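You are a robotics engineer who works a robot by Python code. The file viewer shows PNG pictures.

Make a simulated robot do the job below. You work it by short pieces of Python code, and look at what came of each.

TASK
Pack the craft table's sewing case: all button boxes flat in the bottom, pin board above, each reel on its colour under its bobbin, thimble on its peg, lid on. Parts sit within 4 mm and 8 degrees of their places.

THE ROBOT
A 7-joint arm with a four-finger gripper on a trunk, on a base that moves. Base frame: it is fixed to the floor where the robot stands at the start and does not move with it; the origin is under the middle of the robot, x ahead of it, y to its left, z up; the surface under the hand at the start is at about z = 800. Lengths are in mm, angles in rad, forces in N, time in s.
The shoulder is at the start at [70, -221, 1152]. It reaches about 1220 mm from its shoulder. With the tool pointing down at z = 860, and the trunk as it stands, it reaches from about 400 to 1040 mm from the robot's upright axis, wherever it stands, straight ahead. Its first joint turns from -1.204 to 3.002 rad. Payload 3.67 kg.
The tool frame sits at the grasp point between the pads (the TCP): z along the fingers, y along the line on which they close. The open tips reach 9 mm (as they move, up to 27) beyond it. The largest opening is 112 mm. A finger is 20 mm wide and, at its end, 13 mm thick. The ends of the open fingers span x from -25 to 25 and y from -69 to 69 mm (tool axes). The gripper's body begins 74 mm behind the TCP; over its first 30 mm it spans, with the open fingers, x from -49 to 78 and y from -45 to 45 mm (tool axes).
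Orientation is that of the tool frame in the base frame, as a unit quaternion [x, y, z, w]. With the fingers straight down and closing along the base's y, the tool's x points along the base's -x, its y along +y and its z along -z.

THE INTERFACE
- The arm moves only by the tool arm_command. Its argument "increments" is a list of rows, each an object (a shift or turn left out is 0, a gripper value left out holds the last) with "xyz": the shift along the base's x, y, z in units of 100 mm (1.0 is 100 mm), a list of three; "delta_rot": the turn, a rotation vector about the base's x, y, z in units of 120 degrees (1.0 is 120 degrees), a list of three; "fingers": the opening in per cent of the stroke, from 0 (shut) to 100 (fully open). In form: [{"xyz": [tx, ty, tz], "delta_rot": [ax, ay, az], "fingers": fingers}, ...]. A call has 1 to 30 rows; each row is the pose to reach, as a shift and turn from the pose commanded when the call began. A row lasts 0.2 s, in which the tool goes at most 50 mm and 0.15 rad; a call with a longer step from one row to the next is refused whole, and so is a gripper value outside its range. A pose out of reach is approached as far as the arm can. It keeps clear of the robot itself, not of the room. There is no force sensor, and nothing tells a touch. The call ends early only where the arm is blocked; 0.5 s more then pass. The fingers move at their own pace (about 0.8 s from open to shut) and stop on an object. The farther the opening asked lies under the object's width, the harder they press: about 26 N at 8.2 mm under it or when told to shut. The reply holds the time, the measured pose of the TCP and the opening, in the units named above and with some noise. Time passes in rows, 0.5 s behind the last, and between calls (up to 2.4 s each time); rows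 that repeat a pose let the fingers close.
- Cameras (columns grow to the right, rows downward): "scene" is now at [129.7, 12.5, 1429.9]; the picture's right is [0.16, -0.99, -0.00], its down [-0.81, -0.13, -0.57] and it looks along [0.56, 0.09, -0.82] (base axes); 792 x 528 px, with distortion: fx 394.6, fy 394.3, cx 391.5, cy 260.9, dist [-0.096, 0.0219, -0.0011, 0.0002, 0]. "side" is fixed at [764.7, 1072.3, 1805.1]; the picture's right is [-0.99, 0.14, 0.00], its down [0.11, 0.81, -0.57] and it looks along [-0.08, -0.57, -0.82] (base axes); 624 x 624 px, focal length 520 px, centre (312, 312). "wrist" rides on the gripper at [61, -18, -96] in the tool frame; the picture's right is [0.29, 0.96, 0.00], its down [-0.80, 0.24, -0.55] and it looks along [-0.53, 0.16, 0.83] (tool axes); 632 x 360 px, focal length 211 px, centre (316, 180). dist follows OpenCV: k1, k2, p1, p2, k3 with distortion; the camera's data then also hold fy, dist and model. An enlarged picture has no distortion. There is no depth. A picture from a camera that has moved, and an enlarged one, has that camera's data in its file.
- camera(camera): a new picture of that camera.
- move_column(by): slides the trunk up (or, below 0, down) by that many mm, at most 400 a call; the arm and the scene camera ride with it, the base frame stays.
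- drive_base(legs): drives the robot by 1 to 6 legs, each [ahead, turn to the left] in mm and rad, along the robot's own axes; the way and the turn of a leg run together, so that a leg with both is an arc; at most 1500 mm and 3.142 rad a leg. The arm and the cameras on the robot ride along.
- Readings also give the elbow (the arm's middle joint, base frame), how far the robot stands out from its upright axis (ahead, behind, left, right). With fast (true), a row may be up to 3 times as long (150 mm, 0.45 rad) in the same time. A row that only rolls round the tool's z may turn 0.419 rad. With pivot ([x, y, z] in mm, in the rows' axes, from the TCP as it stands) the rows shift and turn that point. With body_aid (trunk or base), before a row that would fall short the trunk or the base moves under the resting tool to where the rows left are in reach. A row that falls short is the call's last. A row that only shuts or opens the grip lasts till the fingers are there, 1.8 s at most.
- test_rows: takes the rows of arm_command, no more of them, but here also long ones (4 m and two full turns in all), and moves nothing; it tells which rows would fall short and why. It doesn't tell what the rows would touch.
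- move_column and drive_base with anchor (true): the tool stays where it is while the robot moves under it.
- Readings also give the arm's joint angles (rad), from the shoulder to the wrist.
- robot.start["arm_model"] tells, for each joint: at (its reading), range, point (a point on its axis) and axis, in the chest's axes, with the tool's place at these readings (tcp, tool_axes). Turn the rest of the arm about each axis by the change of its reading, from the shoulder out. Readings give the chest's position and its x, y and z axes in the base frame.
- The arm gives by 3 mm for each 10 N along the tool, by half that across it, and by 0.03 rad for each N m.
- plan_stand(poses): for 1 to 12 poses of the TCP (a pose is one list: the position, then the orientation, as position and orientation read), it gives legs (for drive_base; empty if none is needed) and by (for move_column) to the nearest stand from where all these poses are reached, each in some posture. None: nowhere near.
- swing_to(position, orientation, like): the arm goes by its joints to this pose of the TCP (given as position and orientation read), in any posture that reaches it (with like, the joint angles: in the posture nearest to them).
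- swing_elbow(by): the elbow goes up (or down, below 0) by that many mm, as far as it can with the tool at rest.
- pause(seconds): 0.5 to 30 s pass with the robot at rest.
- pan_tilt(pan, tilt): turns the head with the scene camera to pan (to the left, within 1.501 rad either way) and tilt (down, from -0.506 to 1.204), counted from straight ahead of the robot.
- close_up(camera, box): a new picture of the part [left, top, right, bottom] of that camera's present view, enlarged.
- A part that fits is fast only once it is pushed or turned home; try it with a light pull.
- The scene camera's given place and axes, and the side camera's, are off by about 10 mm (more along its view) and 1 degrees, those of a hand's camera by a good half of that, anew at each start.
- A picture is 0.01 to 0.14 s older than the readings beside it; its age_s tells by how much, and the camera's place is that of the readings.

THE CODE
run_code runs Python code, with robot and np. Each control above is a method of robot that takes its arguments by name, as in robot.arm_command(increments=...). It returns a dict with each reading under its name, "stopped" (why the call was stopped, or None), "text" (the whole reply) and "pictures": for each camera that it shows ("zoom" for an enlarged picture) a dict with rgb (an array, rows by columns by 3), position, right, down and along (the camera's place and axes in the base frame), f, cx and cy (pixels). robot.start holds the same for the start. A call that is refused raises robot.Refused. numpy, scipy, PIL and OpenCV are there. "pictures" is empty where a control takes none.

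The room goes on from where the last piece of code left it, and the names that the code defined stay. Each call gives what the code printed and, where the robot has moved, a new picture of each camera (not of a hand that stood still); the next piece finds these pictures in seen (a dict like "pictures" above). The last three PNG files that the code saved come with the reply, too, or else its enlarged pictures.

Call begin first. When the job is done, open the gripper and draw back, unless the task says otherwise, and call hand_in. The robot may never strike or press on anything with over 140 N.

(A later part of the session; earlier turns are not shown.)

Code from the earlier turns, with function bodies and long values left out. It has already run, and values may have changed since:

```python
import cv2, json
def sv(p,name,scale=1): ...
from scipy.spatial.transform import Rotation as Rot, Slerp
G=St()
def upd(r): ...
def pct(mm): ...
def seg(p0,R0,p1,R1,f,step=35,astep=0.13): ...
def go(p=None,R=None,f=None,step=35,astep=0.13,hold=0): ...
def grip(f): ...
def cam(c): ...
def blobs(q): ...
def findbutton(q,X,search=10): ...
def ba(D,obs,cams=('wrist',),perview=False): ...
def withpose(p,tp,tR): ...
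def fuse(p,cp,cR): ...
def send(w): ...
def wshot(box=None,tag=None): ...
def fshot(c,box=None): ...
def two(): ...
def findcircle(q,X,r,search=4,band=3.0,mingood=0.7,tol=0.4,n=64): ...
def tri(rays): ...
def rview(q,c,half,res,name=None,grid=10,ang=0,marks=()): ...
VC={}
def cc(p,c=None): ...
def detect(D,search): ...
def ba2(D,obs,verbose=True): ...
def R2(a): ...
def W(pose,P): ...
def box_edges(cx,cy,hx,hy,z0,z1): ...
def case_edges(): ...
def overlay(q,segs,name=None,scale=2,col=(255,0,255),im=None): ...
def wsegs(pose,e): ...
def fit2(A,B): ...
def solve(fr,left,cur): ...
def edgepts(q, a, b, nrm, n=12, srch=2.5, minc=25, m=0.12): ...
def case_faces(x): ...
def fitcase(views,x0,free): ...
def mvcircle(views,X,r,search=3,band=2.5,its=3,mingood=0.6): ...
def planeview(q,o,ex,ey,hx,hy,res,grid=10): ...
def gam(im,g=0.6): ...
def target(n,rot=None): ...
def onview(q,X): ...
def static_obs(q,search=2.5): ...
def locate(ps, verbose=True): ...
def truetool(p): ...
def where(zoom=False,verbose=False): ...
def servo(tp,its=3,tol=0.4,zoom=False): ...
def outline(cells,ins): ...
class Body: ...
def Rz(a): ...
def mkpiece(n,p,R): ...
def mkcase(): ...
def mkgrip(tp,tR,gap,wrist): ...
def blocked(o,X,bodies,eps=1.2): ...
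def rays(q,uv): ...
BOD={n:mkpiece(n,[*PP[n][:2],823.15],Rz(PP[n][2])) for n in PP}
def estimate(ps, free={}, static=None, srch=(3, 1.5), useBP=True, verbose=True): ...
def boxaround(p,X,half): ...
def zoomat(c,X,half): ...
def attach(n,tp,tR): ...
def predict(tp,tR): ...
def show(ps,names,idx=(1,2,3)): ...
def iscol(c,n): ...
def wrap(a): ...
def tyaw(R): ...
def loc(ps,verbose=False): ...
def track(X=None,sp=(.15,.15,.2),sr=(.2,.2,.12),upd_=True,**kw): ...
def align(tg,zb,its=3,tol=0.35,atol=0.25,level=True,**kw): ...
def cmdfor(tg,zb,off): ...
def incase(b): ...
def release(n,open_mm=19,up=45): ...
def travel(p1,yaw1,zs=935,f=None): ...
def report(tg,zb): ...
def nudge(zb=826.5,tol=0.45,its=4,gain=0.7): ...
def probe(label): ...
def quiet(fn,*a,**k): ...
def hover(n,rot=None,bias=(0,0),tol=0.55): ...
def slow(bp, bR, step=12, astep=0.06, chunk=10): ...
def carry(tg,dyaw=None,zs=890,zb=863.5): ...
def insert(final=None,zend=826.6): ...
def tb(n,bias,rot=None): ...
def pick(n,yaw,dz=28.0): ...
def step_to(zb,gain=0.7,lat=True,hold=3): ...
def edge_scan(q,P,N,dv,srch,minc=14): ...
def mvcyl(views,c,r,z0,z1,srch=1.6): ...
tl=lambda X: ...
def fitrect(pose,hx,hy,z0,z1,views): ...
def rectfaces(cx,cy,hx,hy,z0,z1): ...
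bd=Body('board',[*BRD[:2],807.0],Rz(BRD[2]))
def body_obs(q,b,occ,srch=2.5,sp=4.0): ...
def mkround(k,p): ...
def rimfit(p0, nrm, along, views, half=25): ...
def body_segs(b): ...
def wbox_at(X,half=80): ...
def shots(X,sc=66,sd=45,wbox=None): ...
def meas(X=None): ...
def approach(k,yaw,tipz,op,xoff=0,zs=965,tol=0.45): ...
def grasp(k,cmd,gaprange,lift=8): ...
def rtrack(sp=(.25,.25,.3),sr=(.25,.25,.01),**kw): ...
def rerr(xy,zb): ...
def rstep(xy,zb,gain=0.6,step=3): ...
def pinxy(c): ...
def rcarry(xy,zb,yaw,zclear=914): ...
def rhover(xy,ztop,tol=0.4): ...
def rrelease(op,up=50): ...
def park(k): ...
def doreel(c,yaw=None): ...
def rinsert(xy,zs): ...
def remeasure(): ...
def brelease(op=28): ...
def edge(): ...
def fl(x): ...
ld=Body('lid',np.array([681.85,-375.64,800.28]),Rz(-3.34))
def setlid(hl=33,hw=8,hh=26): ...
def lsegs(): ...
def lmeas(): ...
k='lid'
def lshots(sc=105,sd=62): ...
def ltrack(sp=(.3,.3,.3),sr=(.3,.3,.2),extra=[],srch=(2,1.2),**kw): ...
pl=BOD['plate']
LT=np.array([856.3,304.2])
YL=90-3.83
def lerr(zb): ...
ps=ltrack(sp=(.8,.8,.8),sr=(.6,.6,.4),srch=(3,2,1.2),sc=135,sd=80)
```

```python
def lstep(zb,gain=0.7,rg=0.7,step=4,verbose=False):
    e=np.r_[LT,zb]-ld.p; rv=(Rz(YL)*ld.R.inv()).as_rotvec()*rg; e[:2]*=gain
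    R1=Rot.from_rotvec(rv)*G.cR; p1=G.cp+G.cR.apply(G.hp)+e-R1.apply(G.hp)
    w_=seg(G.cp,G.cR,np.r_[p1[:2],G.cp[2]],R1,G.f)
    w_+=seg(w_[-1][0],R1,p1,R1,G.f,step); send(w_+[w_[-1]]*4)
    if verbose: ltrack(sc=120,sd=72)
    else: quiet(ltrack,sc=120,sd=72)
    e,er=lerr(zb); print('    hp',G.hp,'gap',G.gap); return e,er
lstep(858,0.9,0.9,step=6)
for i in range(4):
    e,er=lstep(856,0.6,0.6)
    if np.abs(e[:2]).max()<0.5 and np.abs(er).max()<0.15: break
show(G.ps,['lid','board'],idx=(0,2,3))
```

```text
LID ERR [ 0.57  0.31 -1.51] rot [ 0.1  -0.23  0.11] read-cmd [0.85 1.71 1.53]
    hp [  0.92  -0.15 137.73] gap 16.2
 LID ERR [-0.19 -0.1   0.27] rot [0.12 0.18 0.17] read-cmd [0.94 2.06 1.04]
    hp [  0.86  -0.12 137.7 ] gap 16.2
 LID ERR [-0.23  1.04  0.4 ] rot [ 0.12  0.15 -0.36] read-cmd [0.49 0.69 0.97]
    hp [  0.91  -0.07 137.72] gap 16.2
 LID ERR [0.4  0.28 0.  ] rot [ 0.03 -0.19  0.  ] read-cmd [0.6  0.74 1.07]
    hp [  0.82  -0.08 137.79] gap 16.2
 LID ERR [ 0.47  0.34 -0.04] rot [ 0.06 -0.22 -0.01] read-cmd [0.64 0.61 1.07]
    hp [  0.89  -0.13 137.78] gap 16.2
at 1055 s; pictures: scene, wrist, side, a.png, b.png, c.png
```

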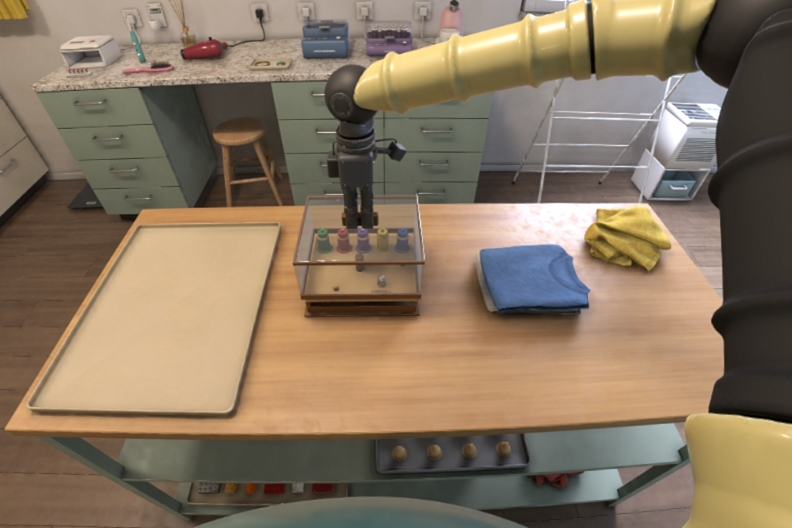

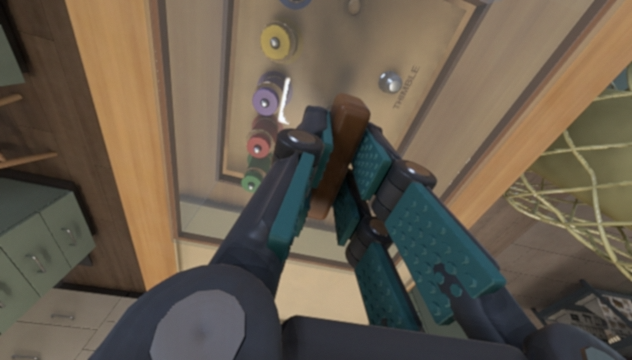

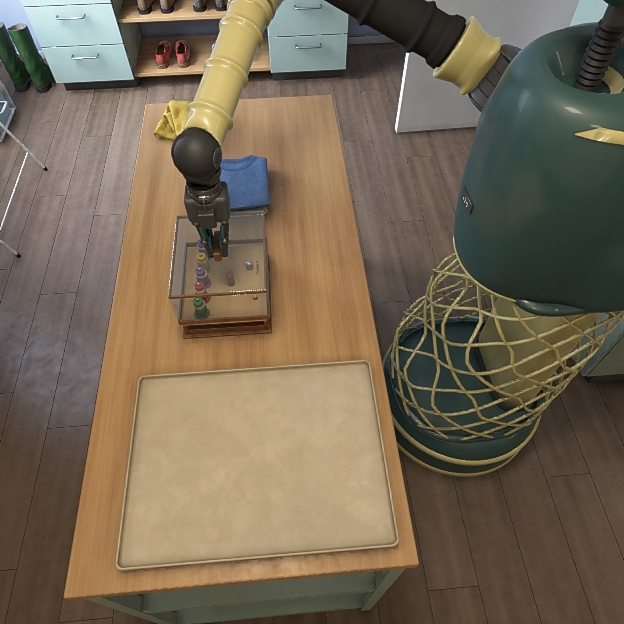

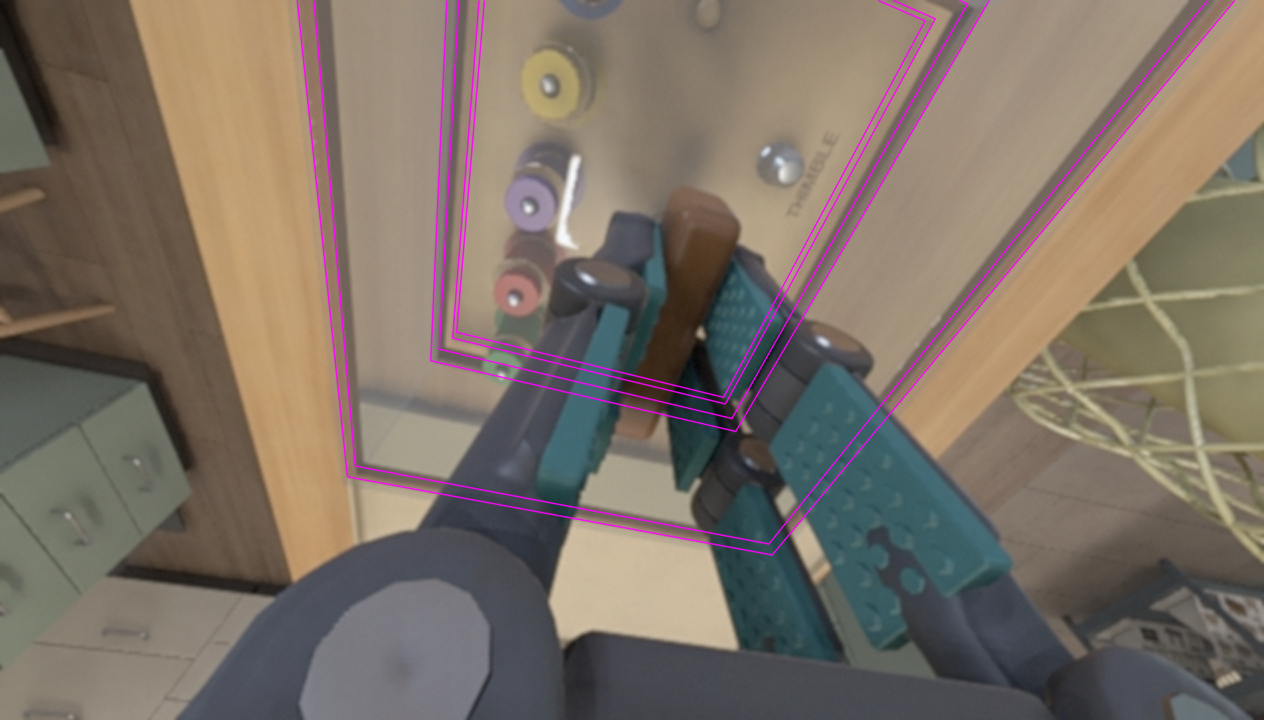

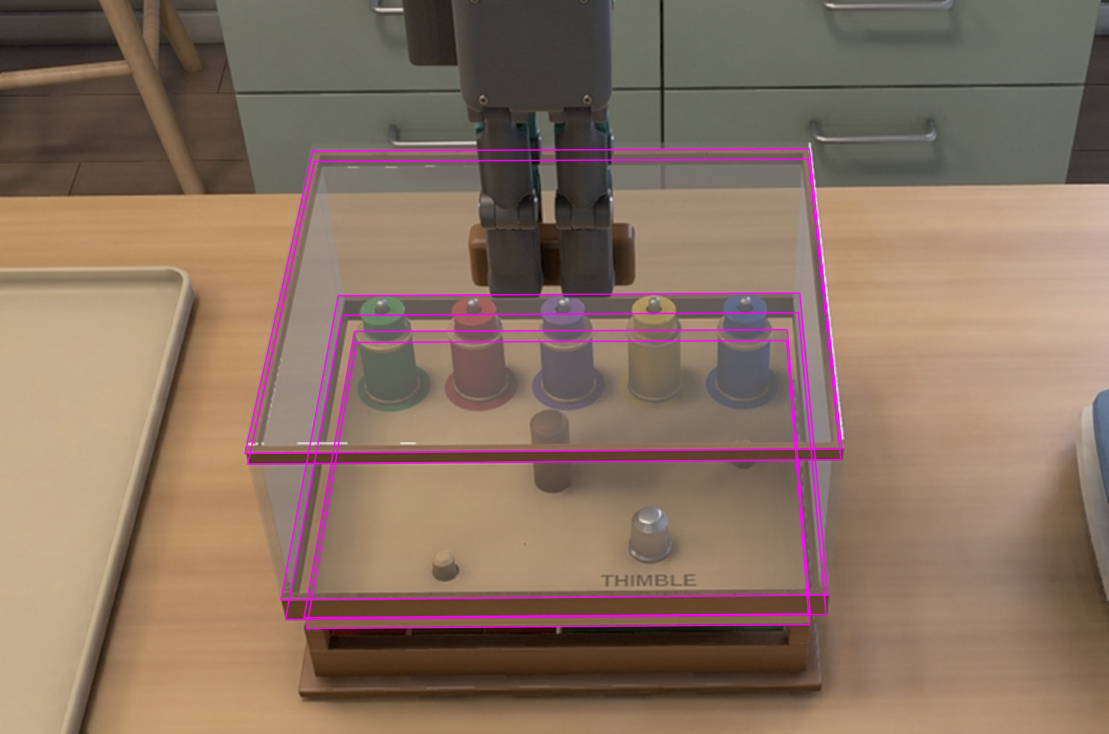

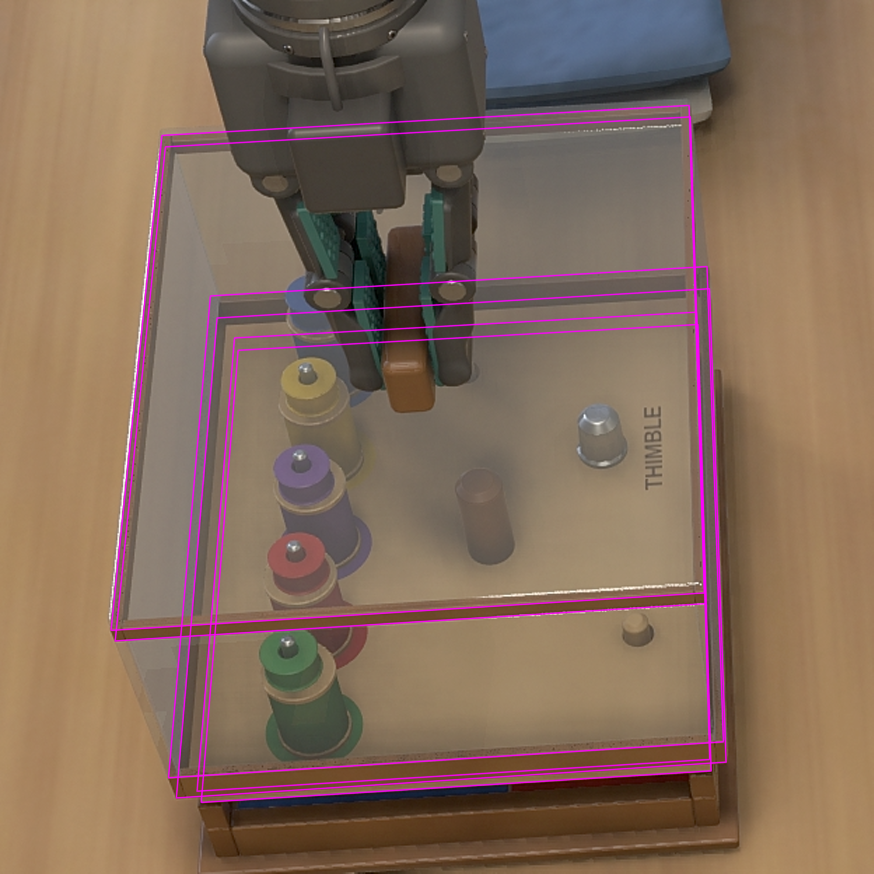

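```python
hz=G.hp[2]
for zb in (847,838,824,811):
    e,er=lstep(zb,0.5,0.4,step=2.5)
    if e[2]<-1.9 or abs(G.hp[2]-hz)>1.2 or np.abs(er).max()>0.9: print('CAUGHT?'); break
show(G.ps,['lid'],idx=(2,3))
```

```text
LID ERR [0.57 0.11 1.53] rot [-0.57 -0.42  0.  ] read-cmd [0.11 1.99 0.31]
    hp [  1.09  -0.09 137.61] gap 16.2
 LID ERR [-1.41 -0.29 -1.31] rot [0.03 0.19 0.01] read-cmd [2.23 0.49 1.58]
    hp [  1.03   0.02 138.01] gap 16.2
 LID ERR [-0.47  0.03  0.24] rot [0.03 0.22 0.04] read-cmd [ 1.96  0.77 -0.91]
    hp [  1.23  -0.17 137.74] gap 16.2
 LID ERR [ 0.43 -0.28  0.39] rot [0.06 0.12 0.07] read-cmd [-0.02  0.98 -1.25]
    hp [  1.42   0.41 138.39] gap 16.2
at 1064 s; pictures: scene, wrist, side, a.png, b.png
```

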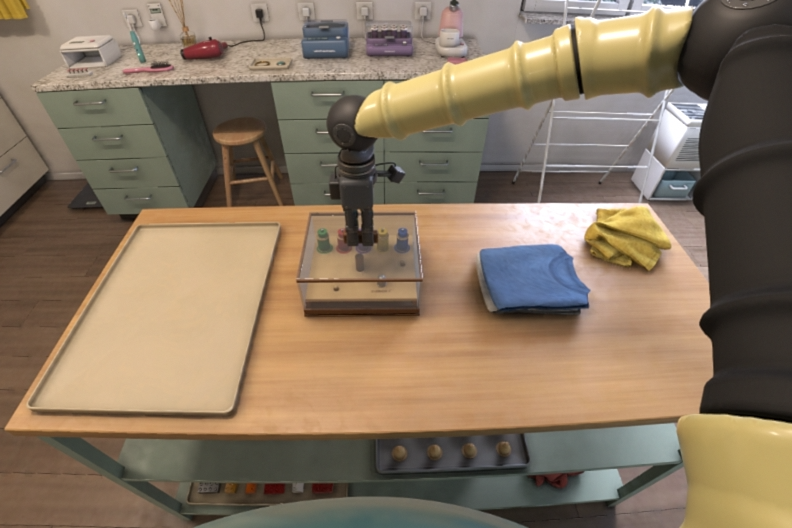

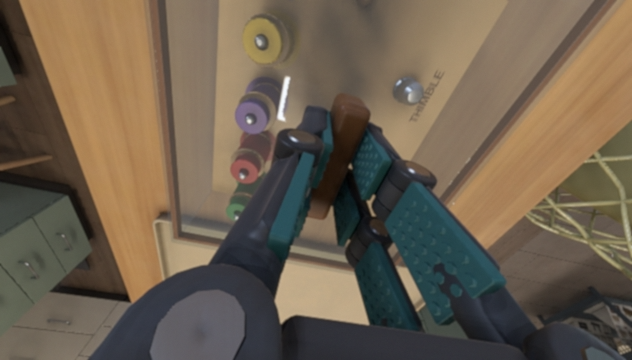

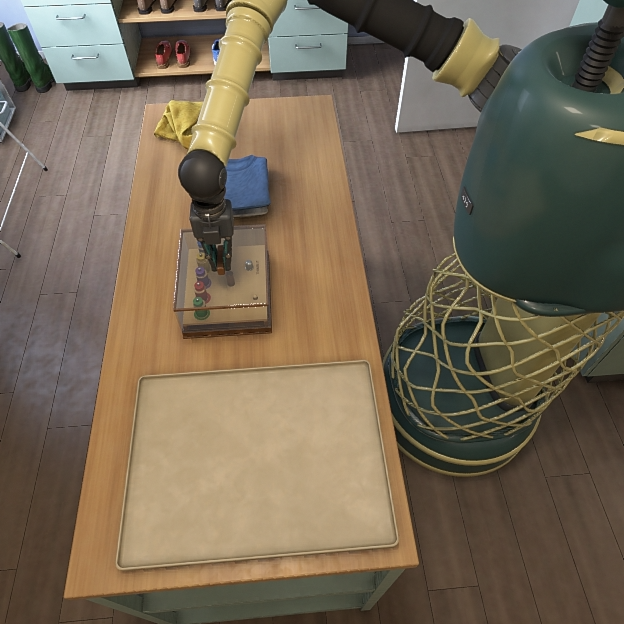

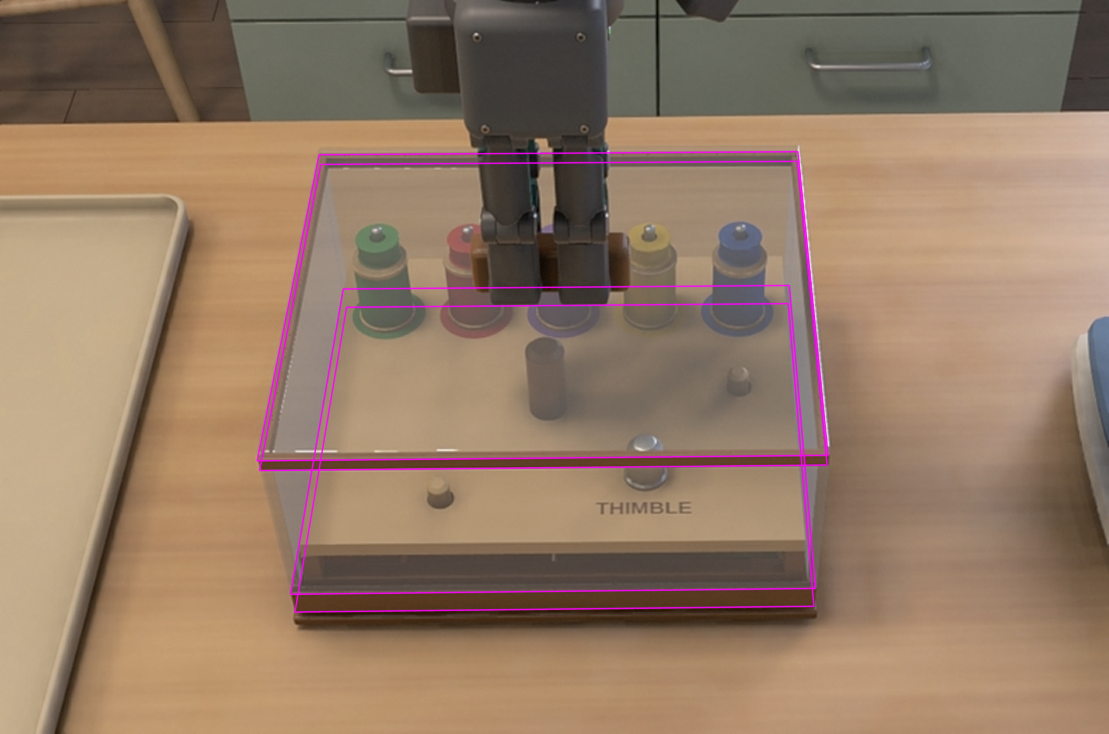

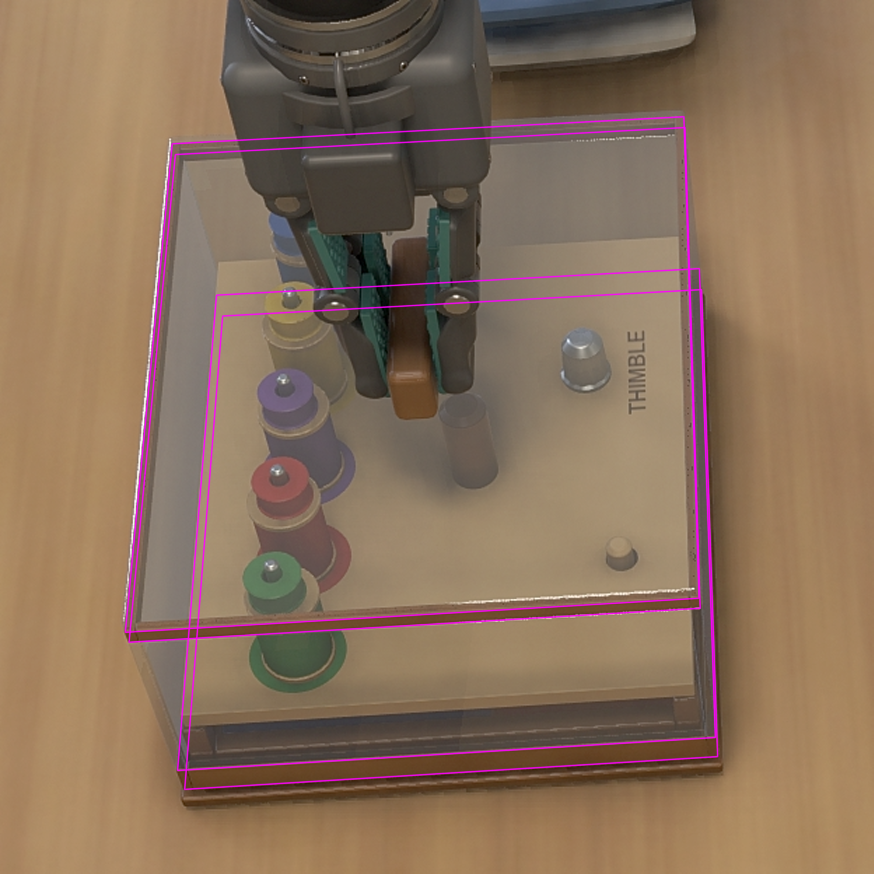

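```python
e,er=lstep(805.5,0.4,0.3,step=1.5); print('lid',ld.p,'tool',G.tp,'cmd',G.cp)
go(G.cp+[0,0,-3],step=1,hold=4); G.off=G.cp-G.p; quiet(ltrack,sp=(.4,.4,1.2),sc=120,sd=72,srch=(3,1.5)); print('lid',ld.p,ld.tilt(),'tool',G.tp,'cmd',G.cp,'read',G.p,'hp',G.hp)
show(G.ps,['lid'],idx=(2,3))
```

```text
LID ERR [ 0.32  1.34 -1.79] rot [ 0.63 -0.08  0.06] read-cmd [-0.58  1.63  1.65]
    hp [  0.75   0.19 137.98] gap 16.2
lid [855.98 302.86 807.29] tool [855.94 303.36 945.27] cmd [855.58 303.27 943.95]
lid [856.23 304.82 807.7 ] [-0.08  0.16] tool [856.27 305.44 945.33] cmd [855.58 303.27 940.95] read [855.  304.8 945.6] hp [  1.3    0.26 137.63]
at 1067 s; pictures: scene, wrist, side, a.png, b.png
```

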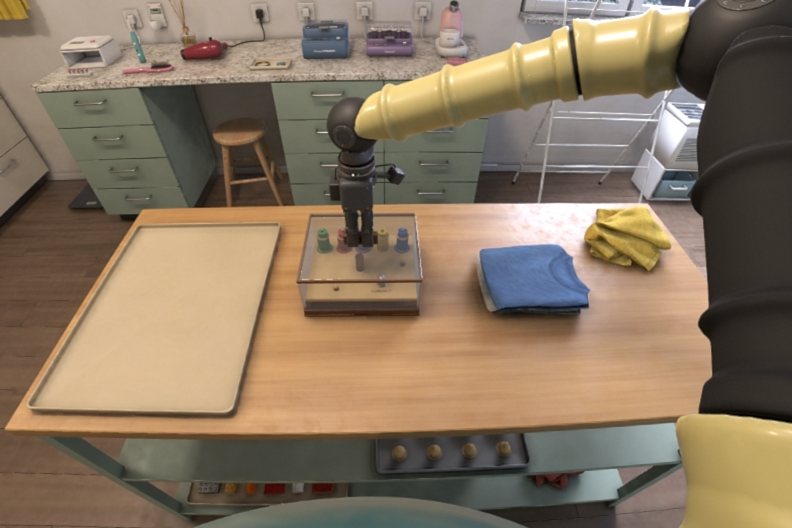

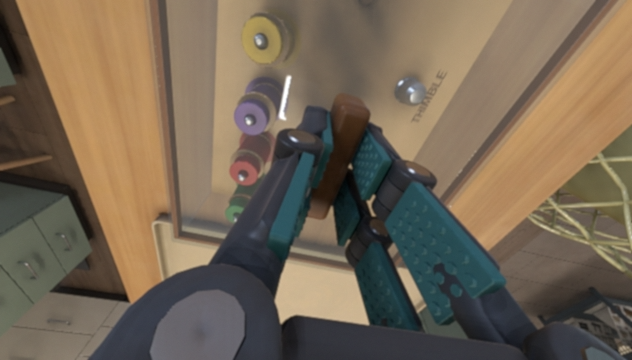

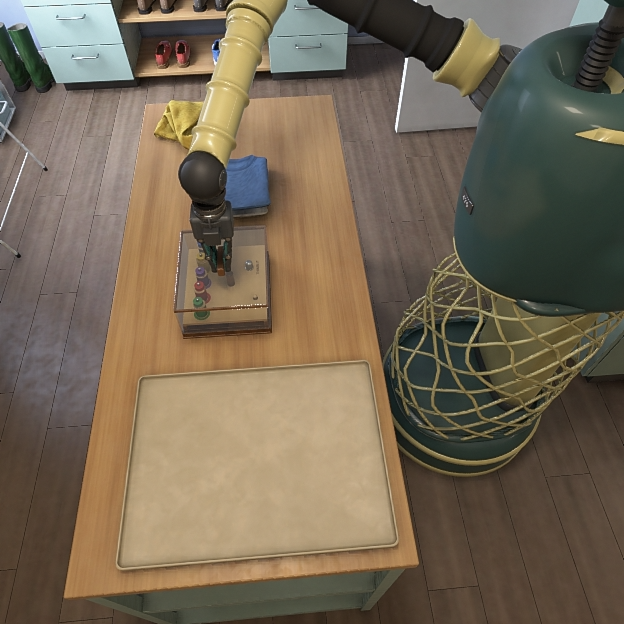

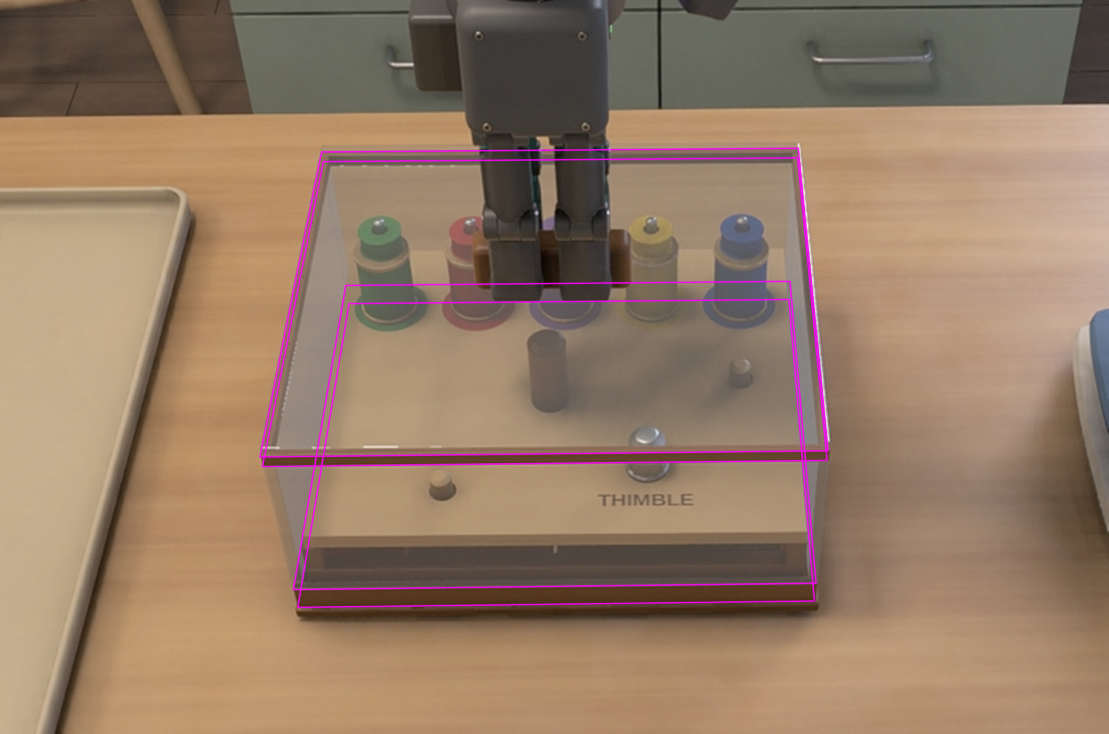

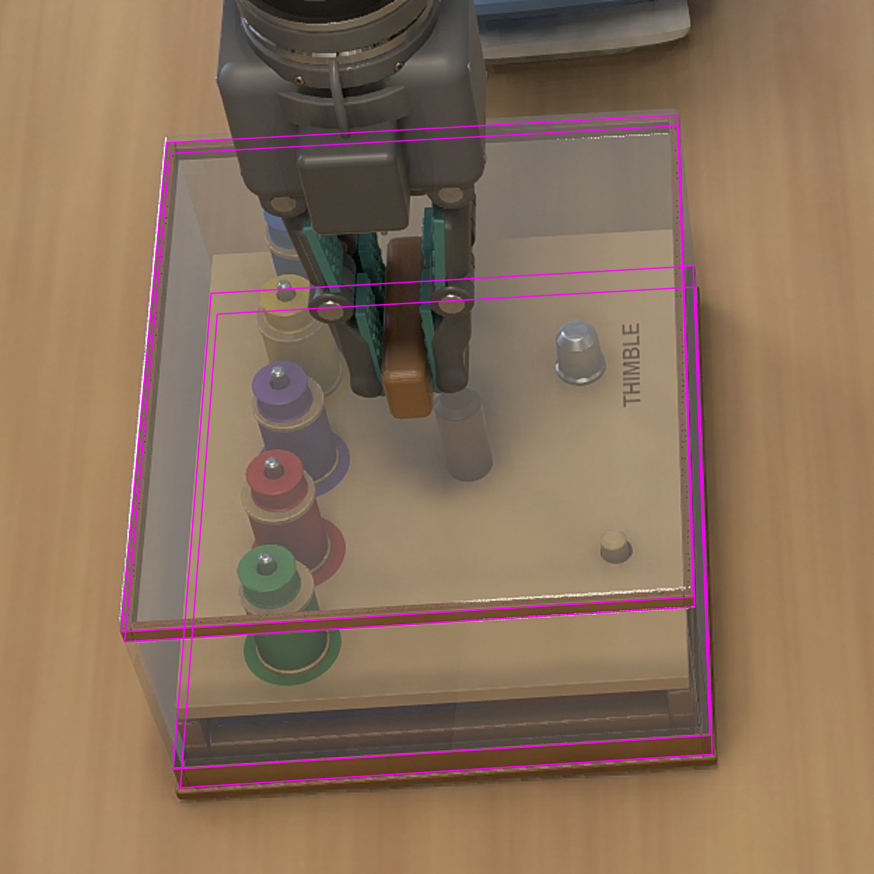

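```python
go(G.cp+[0,0,3.7],step=1.5,hold=2); grip(pct(40)); G.held=None
go(G.cp+[0,0,30],step=6); go(G.cp+[0,0,110],step=25); travel([690,20,1120],60,zs=1120,f=100); go(hold=3)
G.scene=fshot('scene')
ps=[zoomat('scene',[857,305,860],100),zoomat('side',[857,305,860],62),zoomat('scene',[750,600,815],150)]
estimate(ps,{'lid':((1,1,1),(.4,.4,.4)),'board':((1,1,.3),(.1,.1,.5)),'plate':((1,1,.05),(.01,.01,.5))})
print('lid in case',pl.R.inv().apply(ld.p-pl.p),wrap(ld.yaw()-90-pl.yaw()),'board in case',pl.R.inv().apply(bd.p-pl.p),wrap(bd.yaw()-pl.yaw()))
a=[zoomat('scene',pl.w([-100,sy*112,812]),22)['rgb'] for sy in(1,-1)]; sv(gam(np.hstack(a),0.7),'a.png')
a=[zoomat('side',pl.w([sx*95,117,812]),18)['rgb'] for sx in(1,-1)]; sv(gam(np.hstack(a),0.7),'b.png')
sv(cv2.resize(ps[0]['rgb'],None,fx=1.6,fy=1.6,interpolation=cv2.INTER_CUBIC),'c.png')
```

```text
elbow [378.6, -345.9, 1362.8] [2.482, 1.079, 0.897, 2.176, -1.159, -1.492, -0.108]
   lid [856.06 304.8  808.03] yaw 86.11 tilt [-0.02  0.17] moved [-0.16 -0.02  0.33] sd [0.12 0.17 0.19] [0.05 0.06 0.05]
   board [855.97 304.09 850.22] yaw -3.93 tilt [ 0.02 -0.01] moved [0.1  0.37 0.35] sd [0.08 0.15 0.18] [0.05 0.06 0.06]
   plate [856.88 304.75   0.  ] yaw -3.78 tilt [-0. -0.] moved [ 0.31 -0.1  -0.01] sd [0.22 0.2  0.05] [0.01 0.01 0.08]
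   {'sc:board': ((217, 0), 0.14), 'sc:plate': ((108, 0), 0.22), 'sc:lid': ((354, 0), 0.14), 'si:board': ((210, 0), 0.14), 'si:plate': ((110, 0), 0.63), 'si:lid': ((304, 0), 0.31)}
lid in case [ -0.78   0.02 808.02] -0.10605884088545281 board in case [ -0.83  -0.7  850.21] -0.1459516326016228
at 1079 s; pictures: scene, wrist, side, a.png, b.png, c.png
```

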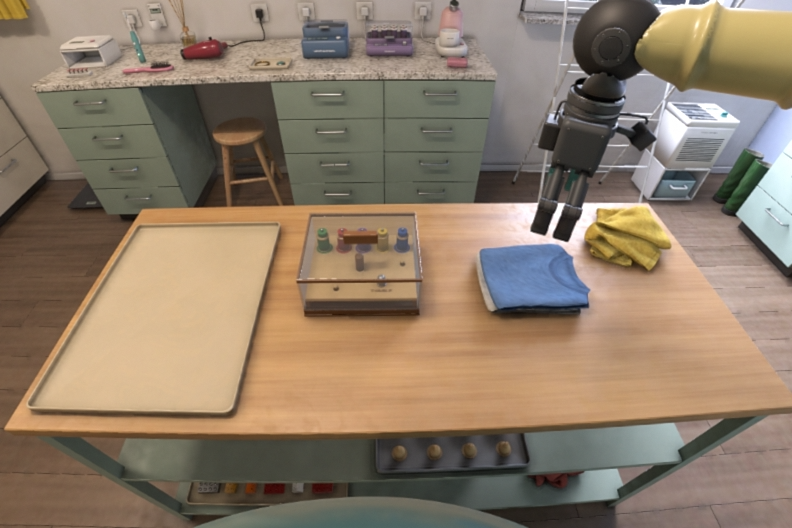

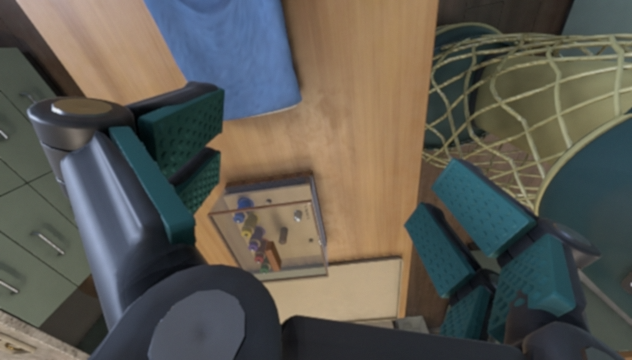

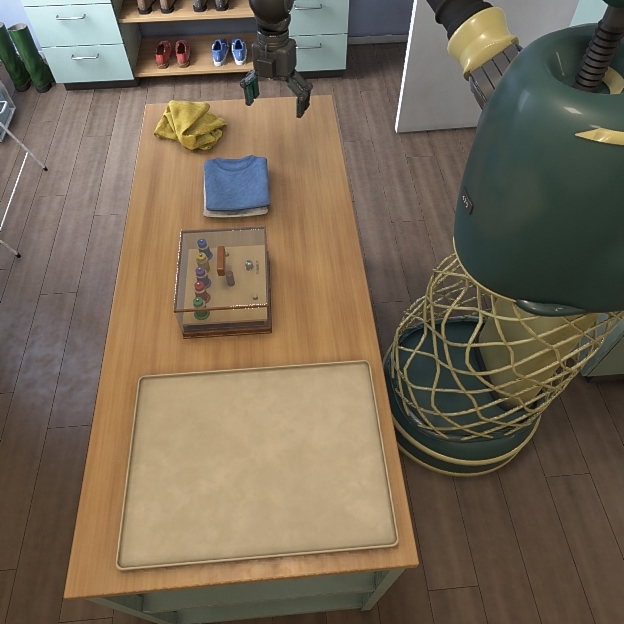

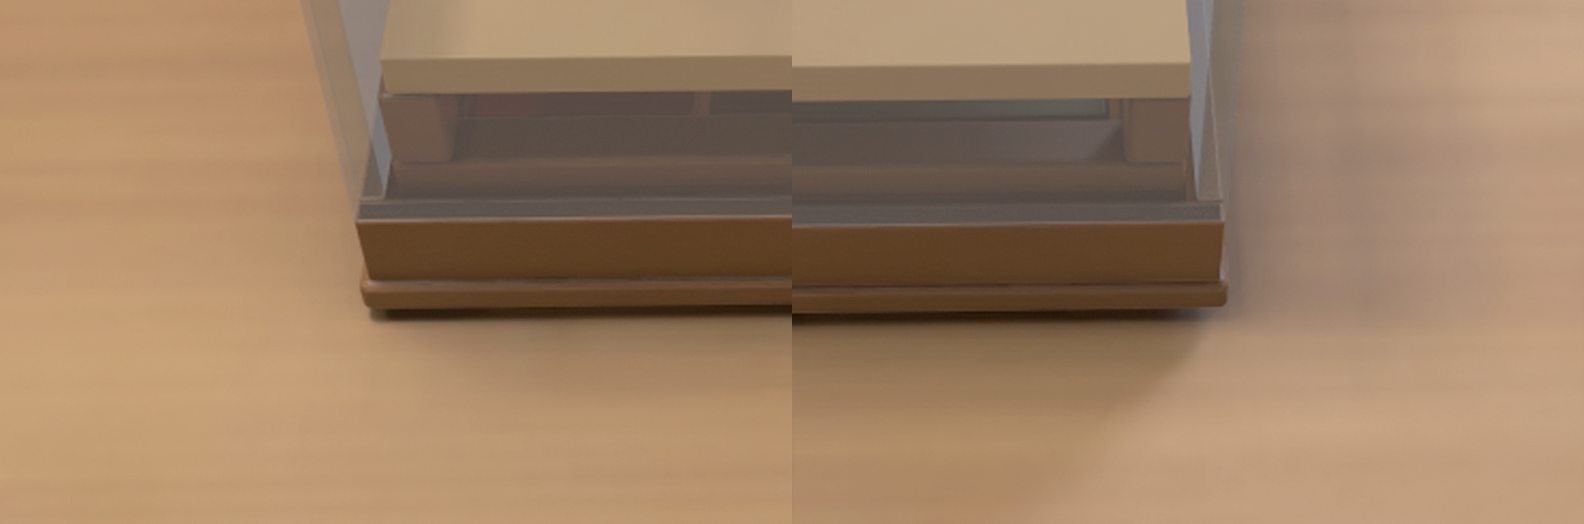

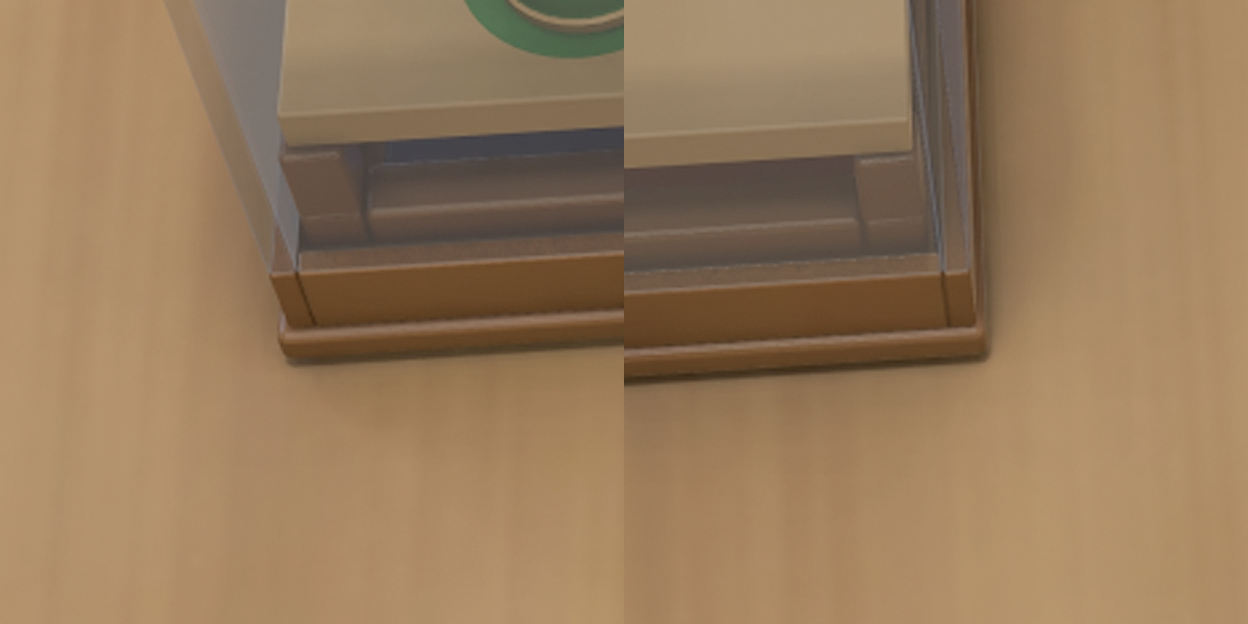

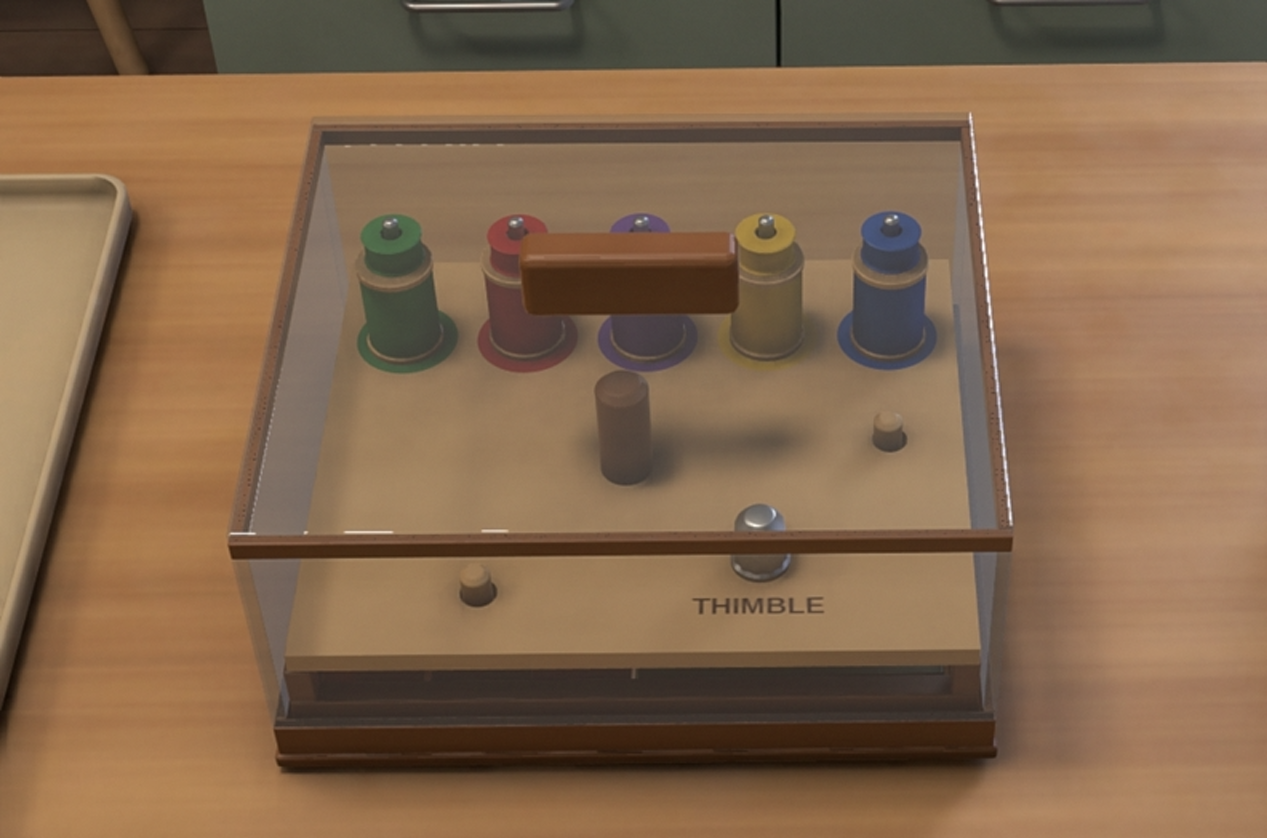

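```python
robot.pause(seconds=3)
a=robot.start['pictures']['side']['rgb']; b_=robot.camera(camera='side')['pictures']['side']['rgb']
sv(np.hstack([a,b_,np.clip(np.abs(a.astype(int)-b_.astype(int))*3,0,255).astype(np.uint8)]),'a.png')
```

```text
at 1082 s; pictures: scene, wrist, side, a.png
```

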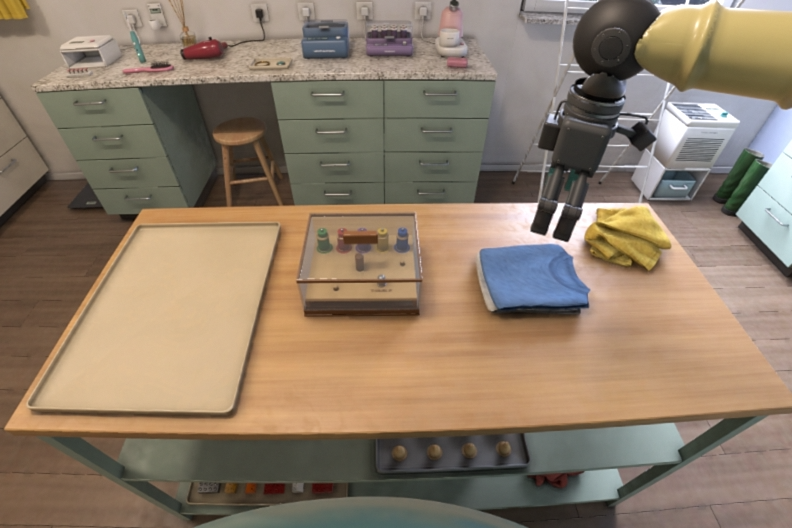

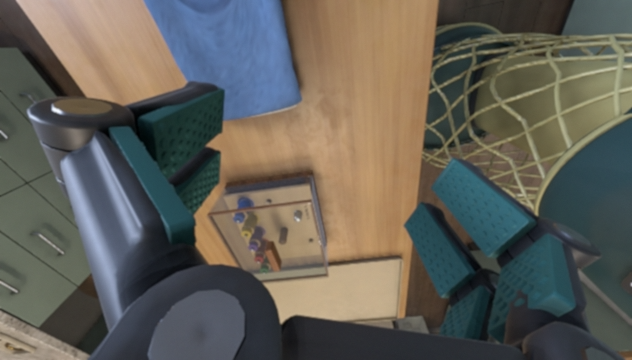

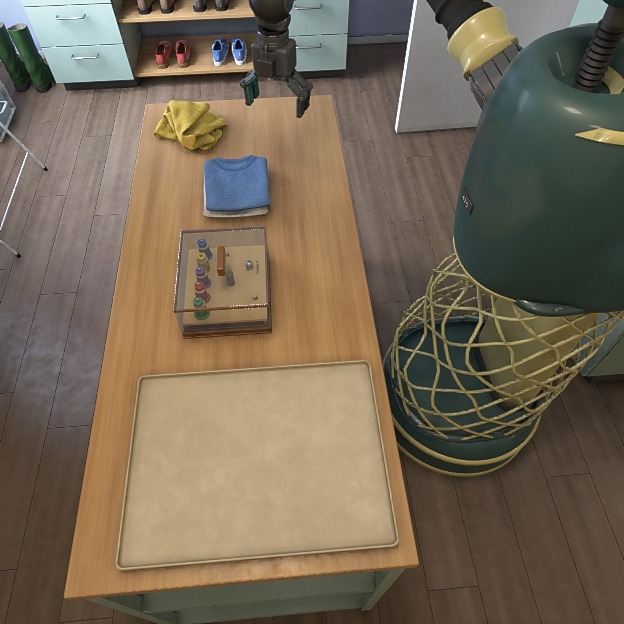

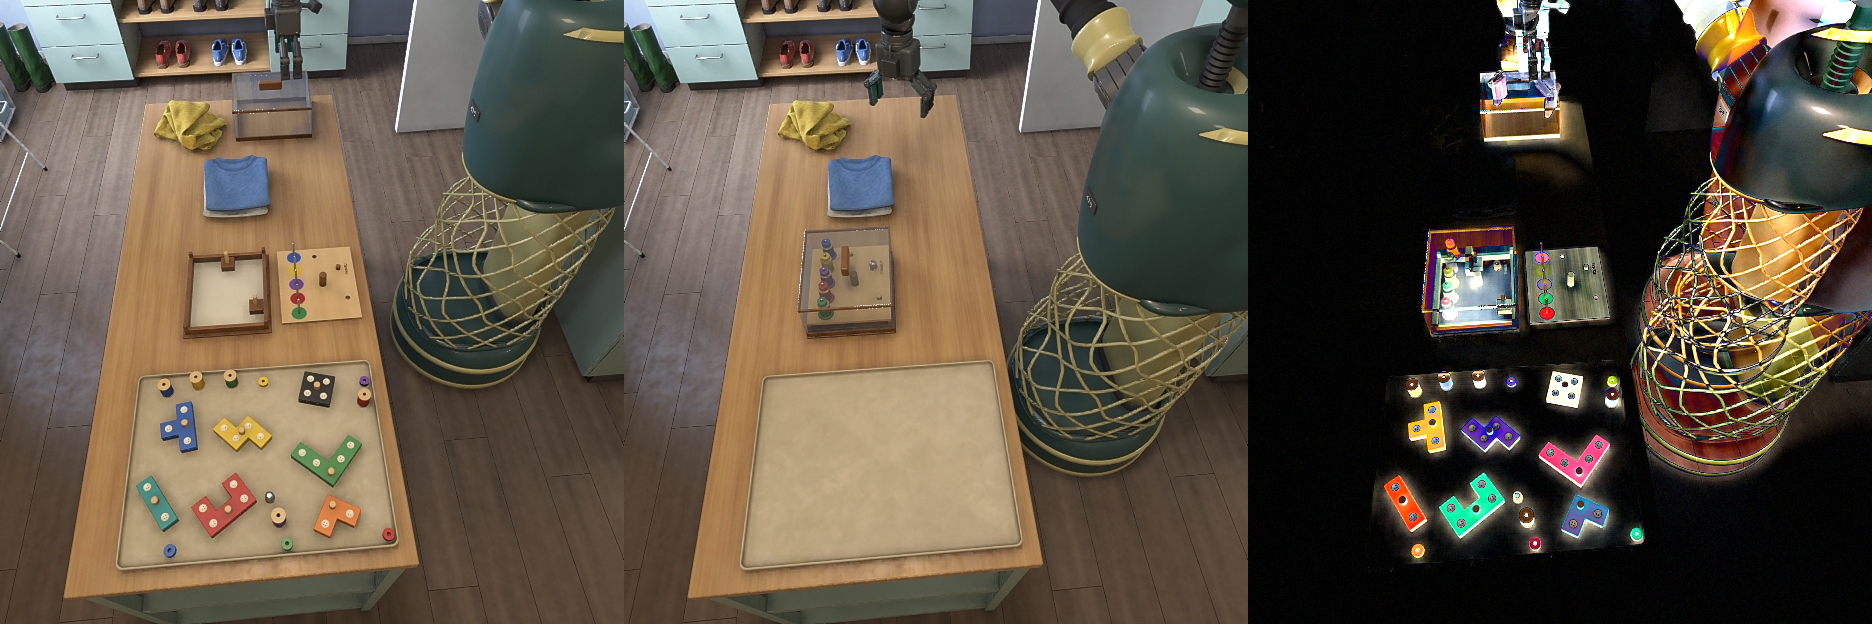

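Request:
hand_in()

```text
Handed in.
```

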